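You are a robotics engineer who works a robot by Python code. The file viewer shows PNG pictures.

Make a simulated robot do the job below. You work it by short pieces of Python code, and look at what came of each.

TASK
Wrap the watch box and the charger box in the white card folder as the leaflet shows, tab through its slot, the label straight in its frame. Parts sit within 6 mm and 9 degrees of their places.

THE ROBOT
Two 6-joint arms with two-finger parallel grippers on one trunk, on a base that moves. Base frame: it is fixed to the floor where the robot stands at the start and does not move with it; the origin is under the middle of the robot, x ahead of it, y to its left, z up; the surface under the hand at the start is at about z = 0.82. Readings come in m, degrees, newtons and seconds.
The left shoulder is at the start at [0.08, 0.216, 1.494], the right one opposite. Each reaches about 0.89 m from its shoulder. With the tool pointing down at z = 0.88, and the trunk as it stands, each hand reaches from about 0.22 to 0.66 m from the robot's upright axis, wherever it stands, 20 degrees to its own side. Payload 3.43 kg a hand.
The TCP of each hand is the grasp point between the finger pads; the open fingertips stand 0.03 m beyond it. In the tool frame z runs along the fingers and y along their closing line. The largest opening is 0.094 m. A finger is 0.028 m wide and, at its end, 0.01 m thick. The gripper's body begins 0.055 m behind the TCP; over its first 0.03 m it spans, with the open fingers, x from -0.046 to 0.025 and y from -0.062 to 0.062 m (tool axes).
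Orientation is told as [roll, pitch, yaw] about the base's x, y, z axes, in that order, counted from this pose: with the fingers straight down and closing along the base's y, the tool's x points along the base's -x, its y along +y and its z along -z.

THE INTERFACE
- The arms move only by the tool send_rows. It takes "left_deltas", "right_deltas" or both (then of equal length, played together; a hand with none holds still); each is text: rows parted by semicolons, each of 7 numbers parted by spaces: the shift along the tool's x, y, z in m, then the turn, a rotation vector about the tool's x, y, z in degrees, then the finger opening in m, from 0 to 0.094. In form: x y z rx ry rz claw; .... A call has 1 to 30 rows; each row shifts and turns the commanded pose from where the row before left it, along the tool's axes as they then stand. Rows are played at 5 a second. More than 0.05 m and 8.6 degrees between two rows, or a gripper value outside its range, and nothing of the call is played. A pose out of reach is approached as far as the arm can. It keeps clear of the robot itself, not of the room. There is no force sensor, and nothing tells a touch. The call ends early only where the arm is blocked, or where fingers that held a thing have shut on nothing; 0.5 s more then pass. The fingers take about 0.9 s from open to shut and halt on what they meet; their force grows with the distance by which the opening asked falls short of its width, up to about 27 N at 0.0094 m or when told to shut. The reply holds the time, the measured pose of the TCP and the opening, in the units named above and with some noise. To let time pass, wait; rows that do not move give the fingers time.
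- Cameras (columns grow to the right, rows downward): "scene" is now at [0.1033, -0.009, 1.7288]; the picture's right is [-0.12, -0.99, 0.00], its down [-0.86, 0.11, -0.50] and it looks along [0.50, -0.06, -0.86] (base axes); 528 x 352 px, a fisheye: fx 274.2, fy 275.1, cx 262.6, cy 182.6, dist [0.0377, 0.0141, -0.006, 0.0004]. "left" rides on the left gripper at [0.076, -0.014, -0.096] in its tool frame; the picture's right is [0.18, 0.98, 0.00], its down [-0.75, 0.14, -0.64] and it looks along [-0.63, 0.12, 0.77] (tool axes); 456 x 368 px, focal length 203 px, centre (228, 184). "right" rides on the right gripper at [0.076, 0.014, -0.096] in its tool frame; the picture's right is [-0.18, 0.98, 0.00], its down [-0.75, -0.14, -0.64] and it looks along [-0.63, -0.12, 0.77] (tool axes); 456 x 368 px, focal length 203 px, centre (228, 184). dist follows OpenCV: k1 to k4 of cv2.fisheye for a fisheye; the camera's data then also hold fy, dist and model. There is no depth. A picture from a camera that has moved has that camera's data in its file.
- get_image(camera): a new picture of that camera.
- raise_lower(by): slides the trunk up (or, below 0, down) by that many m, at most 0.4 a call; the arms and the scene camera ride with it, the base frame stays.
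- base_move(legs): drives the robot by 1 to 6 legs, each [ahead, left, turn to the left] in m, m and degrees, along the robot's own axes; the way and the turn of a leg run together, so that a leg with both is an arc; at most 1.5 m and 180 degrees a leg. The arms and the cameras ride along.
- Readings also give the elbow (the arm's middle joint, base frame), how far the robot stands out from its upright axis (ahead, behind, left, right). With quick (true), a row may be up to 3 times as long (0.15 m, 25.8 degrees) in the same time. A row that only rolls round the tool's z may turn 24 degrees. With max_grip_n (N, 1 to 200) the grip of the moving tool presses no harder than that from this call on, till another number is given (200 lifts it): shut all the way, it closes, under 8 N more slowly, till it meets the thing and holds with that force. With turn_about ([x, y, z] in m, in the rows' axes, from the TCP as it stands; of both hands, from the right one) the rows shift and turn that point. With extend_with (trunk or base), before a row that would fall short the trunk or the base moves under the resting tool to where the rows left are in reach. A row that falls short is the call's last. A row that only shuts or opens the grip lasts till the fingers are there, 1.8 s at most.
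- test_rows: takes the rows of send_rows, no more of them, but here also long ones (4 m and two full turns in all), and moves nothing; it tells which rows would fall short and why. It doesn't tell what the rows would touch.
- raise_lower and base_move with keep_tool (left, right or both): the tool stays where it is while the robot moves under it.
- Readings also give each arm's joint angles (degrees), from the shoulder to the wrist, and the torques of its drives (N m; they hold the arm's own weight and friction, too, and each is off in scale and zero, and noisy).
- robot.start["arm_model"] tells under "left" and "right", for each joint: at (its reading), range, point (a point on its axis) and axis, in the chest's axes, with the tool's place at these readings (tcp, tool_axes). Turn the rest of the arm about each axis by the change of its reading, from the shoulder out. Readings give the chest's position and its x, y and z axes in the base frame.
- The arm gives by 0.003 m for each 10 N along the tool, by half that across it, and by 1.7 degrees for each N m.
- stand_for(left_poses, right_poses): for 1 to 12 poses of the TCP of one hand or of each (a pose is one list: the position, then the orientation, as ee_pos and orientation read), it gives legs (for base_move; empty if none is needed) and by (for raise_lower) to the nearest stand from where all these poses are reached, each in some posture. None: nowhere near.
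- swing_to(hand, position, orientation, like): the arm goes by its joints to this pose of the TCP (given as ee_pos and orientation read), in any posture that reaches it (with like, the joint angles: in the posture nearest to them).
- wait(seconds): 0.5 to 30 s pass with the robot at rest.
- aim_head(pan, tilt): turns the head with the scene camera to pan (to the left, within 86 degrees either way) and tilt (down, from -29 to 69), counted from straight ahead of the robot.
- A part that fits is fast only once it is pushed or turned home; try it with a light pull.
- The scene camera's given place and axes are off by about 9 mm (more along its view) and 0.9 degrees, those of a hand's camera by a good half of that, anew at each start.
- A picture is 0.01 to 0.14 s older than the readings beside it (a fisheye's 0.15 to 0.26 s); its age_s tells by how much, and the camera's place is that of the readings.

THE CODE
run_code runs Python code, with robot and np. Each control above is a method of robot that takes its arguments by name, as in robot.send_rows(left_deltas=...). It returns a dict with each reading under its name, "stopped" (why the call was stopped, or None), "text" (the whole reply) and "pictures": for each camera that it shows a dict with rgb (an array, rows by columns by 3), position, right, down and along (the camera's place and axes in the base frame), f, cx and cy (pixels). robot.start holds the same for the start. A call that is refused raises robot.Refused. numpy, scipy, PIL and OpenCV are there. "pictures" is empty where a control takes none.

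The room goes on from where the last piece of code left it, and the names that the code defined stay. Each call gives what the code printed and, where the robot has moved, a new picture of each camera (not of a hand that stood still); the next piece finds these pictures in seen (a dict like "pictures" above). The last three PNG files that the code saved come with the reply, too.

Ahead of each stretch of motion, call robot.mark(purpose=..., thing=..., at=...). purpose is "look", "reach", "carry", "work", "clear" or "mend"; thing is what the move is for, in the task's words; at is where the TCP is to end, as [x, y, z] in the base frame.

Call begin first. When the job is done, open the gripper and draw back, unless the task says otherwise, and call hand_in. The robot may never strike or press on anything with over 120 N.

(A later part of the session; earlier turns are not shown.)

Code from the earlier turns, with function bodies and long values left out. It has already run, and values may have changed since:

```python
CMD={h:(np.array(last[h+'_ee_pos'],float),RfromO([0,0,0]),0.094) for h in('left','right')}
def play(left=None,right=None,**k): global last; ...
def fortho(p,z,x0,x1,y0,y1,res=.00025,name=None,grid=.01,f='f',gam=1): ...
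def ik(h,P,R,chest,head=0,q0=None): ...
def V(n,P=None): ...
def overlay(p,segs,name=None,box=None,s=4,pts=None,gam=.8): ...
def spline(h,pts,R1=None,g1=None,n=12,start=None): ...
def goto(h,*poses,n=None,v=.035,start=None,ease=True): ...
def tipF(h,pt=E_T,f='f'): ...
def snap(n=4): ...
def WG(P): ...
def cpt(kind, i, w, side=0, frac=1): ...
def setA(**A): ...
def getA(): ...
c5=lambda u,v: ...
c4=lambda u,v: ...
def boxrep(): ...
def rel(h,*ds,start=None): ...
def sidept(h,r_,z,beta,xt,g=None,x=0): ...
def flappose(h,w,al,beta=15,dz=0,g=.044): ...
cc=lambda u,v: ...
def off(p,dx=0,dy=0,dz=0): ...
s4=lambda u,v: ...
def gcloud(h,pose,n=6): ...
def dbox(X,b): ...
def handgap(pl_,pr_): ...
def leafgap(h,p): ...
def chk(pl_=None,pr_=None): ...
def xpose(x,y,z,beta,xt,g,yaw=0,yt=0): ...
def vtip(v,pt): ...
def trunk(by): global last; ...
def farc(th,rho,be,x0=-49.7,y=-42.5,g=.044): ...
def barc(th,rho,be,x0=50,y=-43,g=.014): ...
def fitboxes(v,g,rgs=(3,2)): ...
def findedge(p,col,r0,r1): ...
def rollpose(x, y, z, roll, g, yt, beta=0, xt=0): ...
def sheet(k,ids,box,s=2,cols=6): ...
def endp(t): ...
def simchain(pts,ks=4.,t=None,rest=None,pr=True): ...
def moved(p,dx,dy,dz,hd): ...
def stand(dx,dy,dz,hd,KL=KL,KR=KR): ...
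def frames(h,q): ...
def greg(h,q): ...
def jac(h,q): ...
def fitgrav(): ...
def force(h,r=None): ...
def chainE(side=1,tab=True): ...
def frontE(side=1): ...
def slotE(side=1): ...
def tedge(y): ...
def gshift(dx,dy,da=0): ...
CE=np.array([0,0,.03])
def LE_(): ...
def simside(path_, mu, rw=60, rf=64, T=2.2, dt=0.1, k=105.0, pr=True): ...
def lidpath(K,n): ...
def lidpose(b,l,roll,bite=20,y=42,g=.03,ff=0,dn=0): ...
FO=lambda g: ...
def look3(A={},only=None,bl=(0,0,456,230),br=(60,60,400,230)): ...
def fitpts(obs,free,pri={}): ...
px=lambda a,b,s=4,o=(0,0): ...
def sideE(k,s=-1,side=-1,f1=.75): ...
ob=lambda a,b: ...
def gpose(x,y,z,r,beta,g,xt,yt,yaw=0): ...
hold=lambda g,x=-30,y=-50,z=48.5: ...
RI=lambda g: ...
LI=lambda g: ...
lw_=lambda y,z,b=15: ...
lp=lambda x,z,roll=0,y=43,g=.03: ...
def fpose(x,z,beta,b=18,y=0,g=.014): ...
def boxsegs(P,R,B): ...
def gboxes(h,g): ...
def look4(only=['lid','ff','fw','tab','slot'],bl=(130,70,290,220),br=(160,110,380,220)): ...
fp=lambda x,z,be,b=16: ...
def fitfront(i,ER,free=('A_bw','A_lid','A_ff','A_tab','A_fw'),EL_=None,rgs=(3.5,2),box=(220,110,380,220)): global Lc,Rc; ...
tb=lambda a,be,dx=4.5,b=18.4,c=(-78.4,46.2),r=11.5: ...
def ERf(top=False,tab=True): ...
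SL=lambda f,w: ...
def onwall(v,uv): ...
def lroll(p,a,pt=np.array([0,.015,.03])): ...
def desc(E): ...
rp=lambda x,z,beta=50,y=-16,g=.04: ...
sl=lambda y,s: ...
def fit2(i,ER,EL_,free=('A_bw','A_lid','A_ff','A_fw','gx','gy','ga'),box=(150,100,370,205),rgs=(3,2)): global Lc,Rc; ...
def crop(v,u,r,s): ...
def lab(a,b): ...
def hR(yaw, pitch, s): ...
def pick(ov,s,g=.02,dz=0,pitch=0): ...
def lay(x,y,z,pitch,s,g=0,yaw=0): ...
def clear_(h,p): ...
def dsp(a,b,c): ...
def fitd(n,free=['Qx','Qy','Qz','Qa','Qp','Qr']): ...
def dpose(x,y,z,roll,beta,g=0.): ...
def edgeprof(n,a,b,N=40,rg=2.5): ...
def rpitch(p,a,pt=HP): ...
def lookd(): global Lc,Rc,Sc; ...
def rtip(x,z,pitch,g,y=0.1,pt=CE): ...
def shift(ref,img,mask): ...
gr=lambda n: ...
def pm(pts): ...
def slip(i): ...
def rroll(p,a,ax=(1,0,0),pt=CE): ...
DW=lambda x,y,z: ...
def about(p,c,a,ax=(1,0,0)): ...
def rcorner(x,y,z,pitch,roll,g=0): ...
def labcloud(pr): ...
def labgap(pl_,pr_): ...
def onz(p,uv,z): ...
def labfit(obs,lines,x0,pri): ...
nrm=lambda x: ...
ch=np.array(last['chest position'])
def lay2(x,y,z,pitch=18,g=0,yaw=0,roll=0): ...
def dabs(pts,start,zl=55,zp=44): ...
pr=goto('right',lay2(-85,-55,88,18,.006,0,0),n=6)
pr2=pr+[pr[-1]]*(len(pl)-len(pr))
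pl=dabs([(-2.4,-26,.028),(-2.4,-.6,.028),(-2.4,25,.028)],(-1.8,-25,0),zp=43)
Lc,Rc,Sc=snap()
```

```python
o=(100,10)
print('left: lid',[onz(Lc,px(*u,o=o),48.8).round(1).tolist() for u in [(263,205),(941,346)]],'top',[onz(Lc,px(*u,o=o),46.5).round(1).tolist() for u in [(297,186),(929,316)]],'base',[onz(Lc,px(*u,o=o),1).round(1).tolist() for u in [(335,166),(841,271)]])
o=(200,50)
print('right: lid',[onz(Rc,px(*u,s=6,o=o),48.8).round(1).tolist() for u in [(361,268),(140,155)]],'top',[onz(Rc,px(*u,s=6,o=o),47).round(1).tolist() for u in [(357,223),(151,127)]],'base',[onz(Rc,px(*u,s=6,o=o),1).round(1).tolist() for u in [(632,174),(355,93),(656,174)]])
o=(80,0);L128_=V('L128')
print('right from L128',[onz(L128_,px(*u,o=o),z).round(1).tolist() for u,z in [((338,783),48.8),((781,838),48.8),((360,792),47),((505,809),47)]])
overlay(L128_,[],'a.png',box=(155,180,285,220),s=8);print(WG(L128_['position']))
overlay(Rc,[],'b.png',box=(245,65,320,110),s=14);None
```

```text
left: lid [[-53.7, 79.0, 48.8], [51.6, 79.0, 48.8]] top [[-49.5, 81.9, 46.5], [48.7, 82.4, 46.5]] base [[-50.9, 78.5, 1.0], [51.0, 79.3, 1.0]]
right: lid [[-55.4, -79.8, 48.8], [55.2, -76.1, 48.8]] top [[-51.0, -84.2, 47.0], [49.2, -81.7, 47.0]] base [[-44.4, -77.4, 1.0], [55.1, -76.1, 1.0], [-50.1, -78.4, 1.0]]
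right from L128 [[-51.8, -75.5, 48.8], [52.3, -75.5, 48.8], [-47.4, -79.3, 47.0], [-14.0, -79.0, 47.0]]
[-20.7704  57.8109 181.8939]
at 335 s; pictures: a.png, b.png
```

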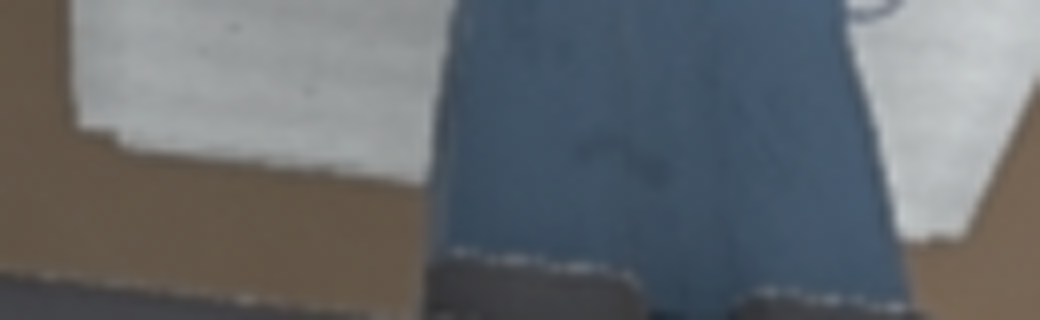

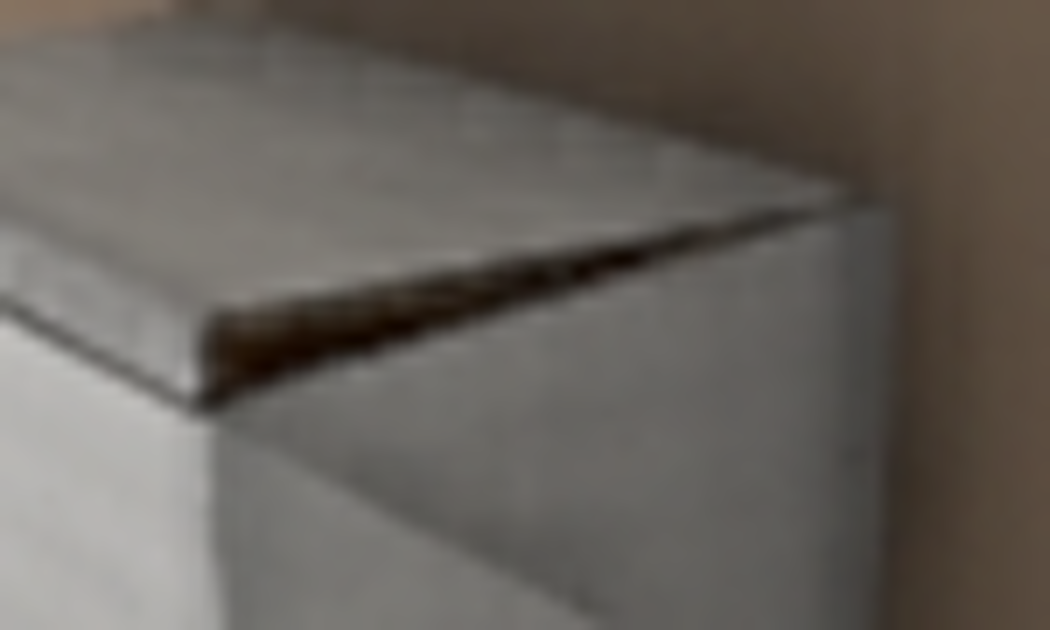

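```python
LF=rollpose(5,20,165,28,.094,0)
RF=lay2(-90,-150,150,22,.094,0,0)
up=[rollpose(-2.4,25,z,0,.028,0) for z in (49,57)]
pl=up+spline('left',[LF[0]],LF[1],.094,n=7,start=up[-1])
pr=spline('right',[RF[0]],RF[1],.094,n=9)
pr=[(p[0],p[1],g) for p,g in zip(pr,[.006,.02,.05]+[.094]*6)]
hg=[handgap(a,b) for a,b in zip(pl,pr)];cr=[clear_('right',p) for p in pr];kl=[ik('left',p[0],p[1],ch,-.4) for p in pl];kr=[ik('right',p[0],p[1],ch,-.4) for p in pr]
print(hg,cr,[(k[0][5],k[1]) for k in kl],[k[1] for k in kr])
if min(hg)>15 and min(c[0] for c in cr)>15 and max(k[1] for k in kl+kr)<.5:
    robot.mark(purpose='clear',thing='white card folder',at=[float(v) for v in LF[0]])
    play(pl,pr)
    Lc,Rc,Sc=snap()
    overlay(Lc,[],'a.png',box=(130,90,300,240),s=6);overlay(Rc,[],'b.png',s=2);overlay(Sc,[],'c.png',s=2)
```

```text
[58, 62, 64, 68, 79, 91, 101, 109, 114] [(46, 79), (47, 78), (48, 71), (52, 60), (59, 168), (69, 178), (79, 185), (87, 190), (92, 194)] [(np.float64(-111.3), 0.0), (np.float64(-112.6), 0.0), (np.float64(-111.8), 0.0), (np.float64(-111.4), 0.0), (np.float64(-111.5), 0.0), (np.float64(-111.7), 0.0), (np.float64(-111.4), 0.0), (np.float64(-110.3), 0.0), (np.float64(-108.6), 0.0)] [0.0, 0.0, 0.0, 0.0, 0.0, 0.0, 0.0, 0.0, 0.0]
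left [0.4548 0.1198 1.0104] [ 27.9  -0.3 -81.5] gap 0.0937 | err mm [-0.1  1.7 -1.5] deg [-0.31  0.05 -0.27]
   q [ -31.4   12.9    0.   118.6  -18.3 -108.3  -59.2] tq [ 0.56 12.09  0.36  6.26 -0.29  0.63 -0.05]
right [ 0.3732 -0.0672  0.9816] [-68.2  -0.1  98.9] gap 0.0942 | err mm [-0.2 -0.7 -0.1] deg [ 0.13 -0.18  0.13]
   q [-10.9 -32.8   0.  134.4  -2.8 -33.4 -87. ] tq [-0.23 -0.3  -0.73  7.62 -0.09  1.47 -0.06]
t 337.2 stopped None chest [-0.0443  0.0905  1.3534]
views 130
at 337 s; pictures: scene, right, left, a.png, b.png, c.png
```

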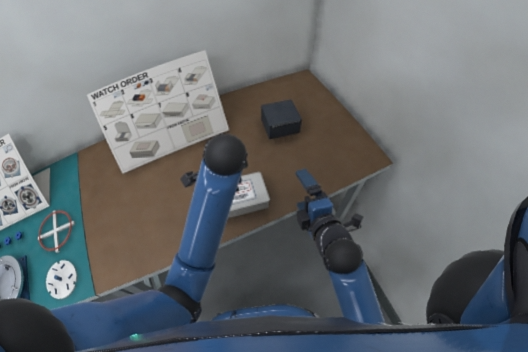

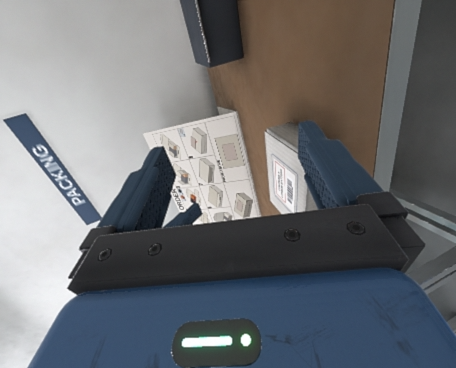

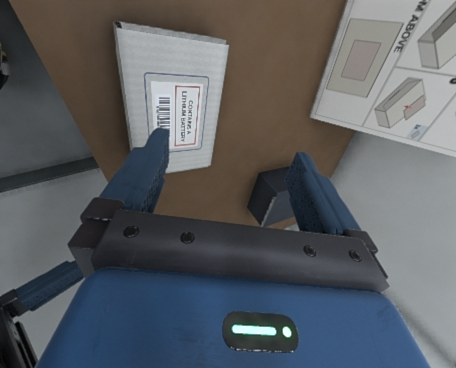

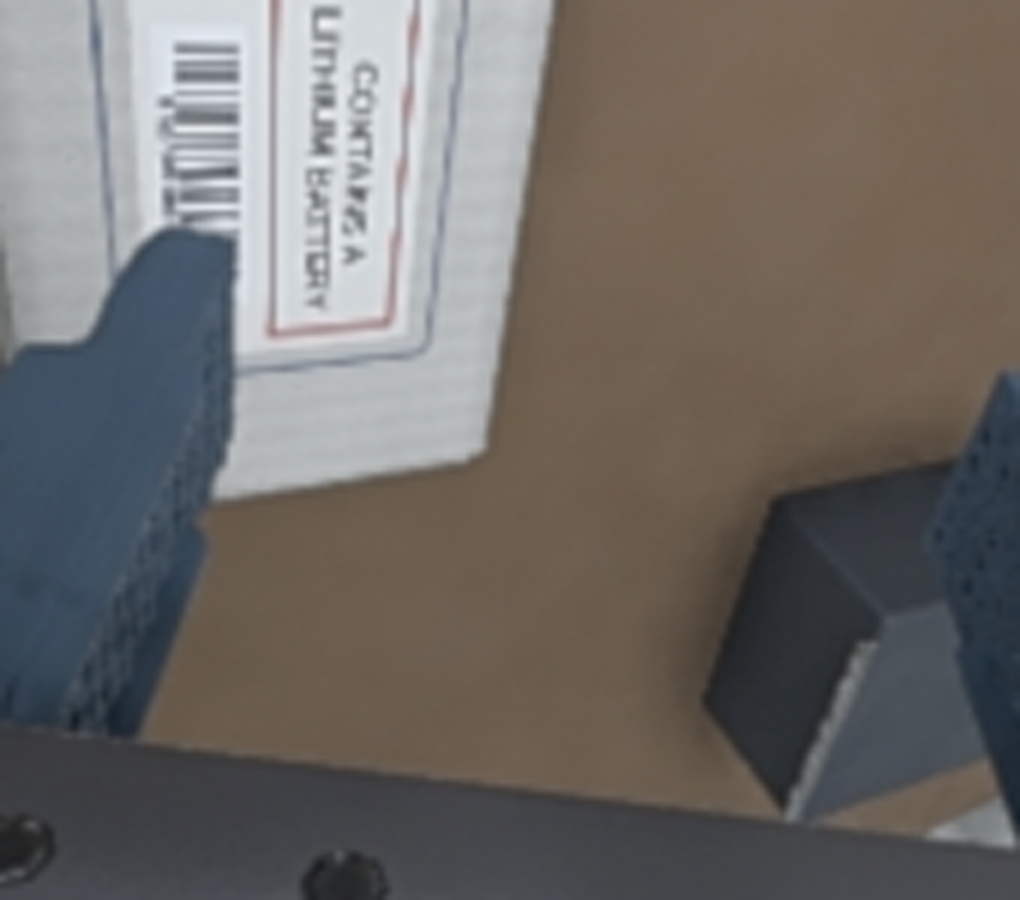

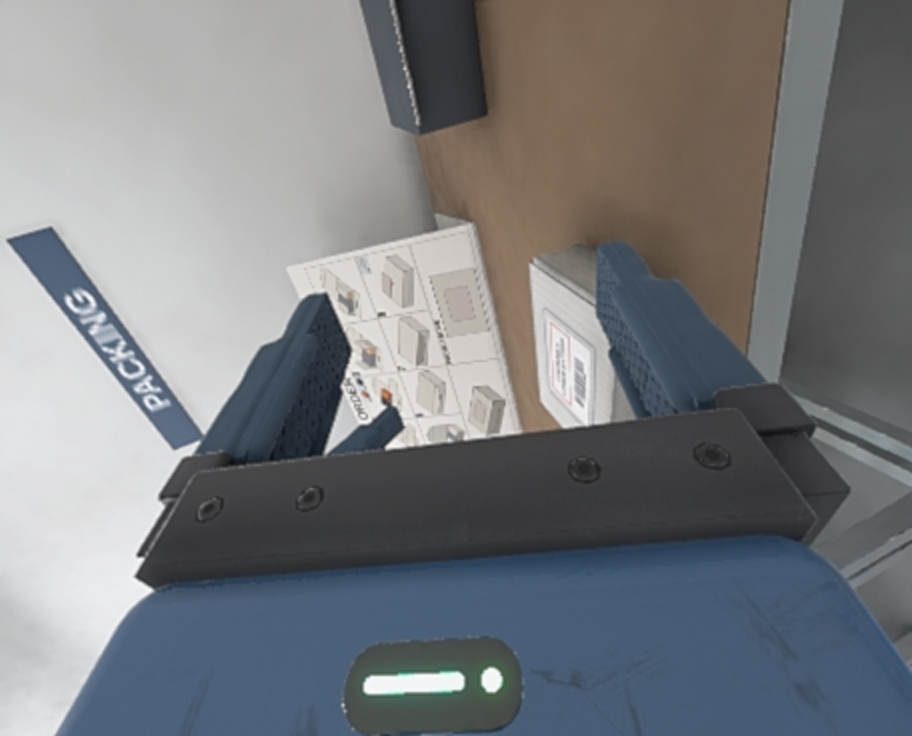

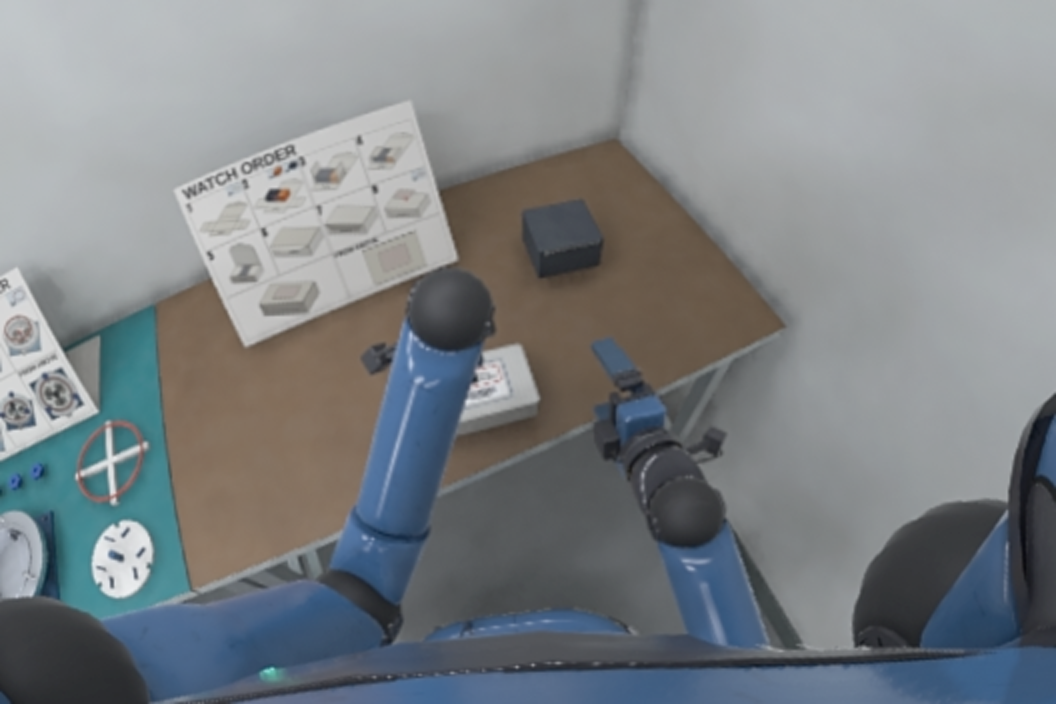

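```python
last=robot.wait(seconds=3)
Lc,Rc,Sc=snap(6)
fortho(Lc,.0488,-.07,.06,-.09,.09,.00018,'a.png',.01,'g')
overlay(Lc,[],'b.png',box=(95,5,255,185),s=5);overlay(Sc,[],'c.png',box=(215,160,290,225),s=10)
print(clear_('left',CMD['left']),clear_('right',CMD['right']))
print(np.abs(V('L130')['rgb'][15:180,105:235].astype(float)-Lc['rgb'][15:180,105:235]).max())
o=(80,0)
fr=np.array([onz(L128_,px(*u,o=o),48.8) for u in [(520,152),(880,231),(915,300),(765,680),(462,210),(431,650),(480,692)]]);lb=np.array([onz(L128_,px(*u,o=o),49) for u in [(499,210),(878,290),(457,668)]])
print(fr.round(1),lb.round(1))
```

```text
views 131
(89, 138) (92, 194)
72.0
[[-26.7  46.2  48.8]
 [ 24.3  46.6  48.8]
 [ 33.   39.4  48.8]
 [ 33.4 -31.2  48.8]
 [-33.7  38.3  48.8]
 [-33.6 -35.9  48.8]
 [-23.1 -44.4  48.8]] [[-28.7  39.2  49. ]
 [ 27.   39.6  49. ]
 [-28.2 -39.1  49. ]]
at 340 s; pictures: scene, a.png, b.png, c.png
```

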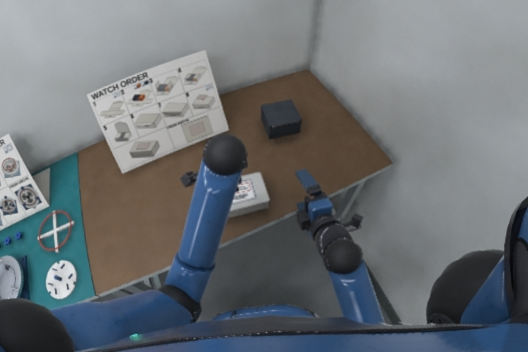

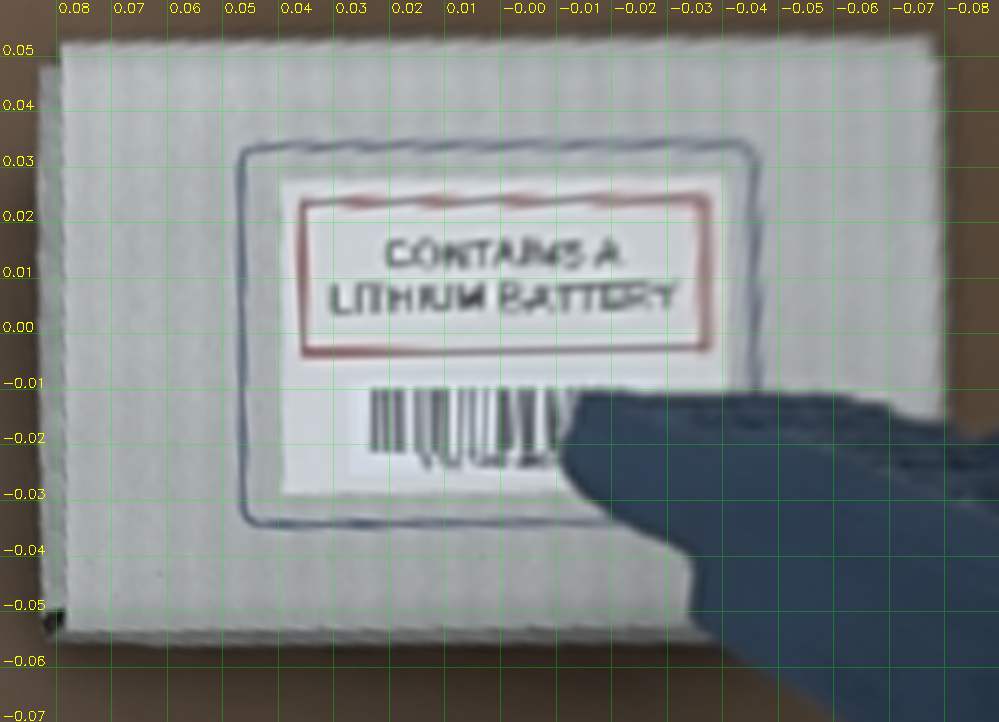

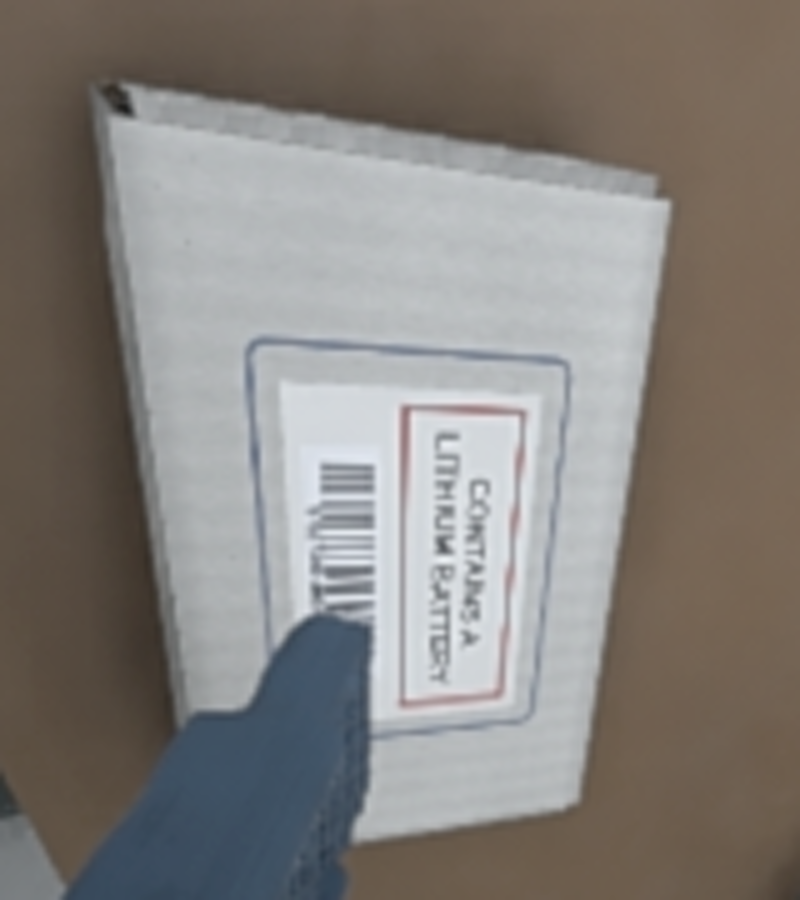

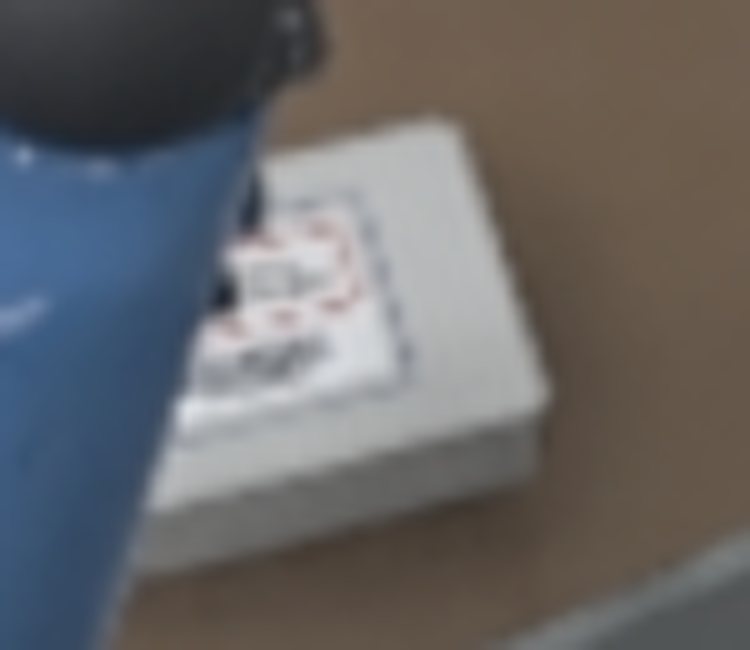

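Request:
hand_in()

```text
Handed in.
```

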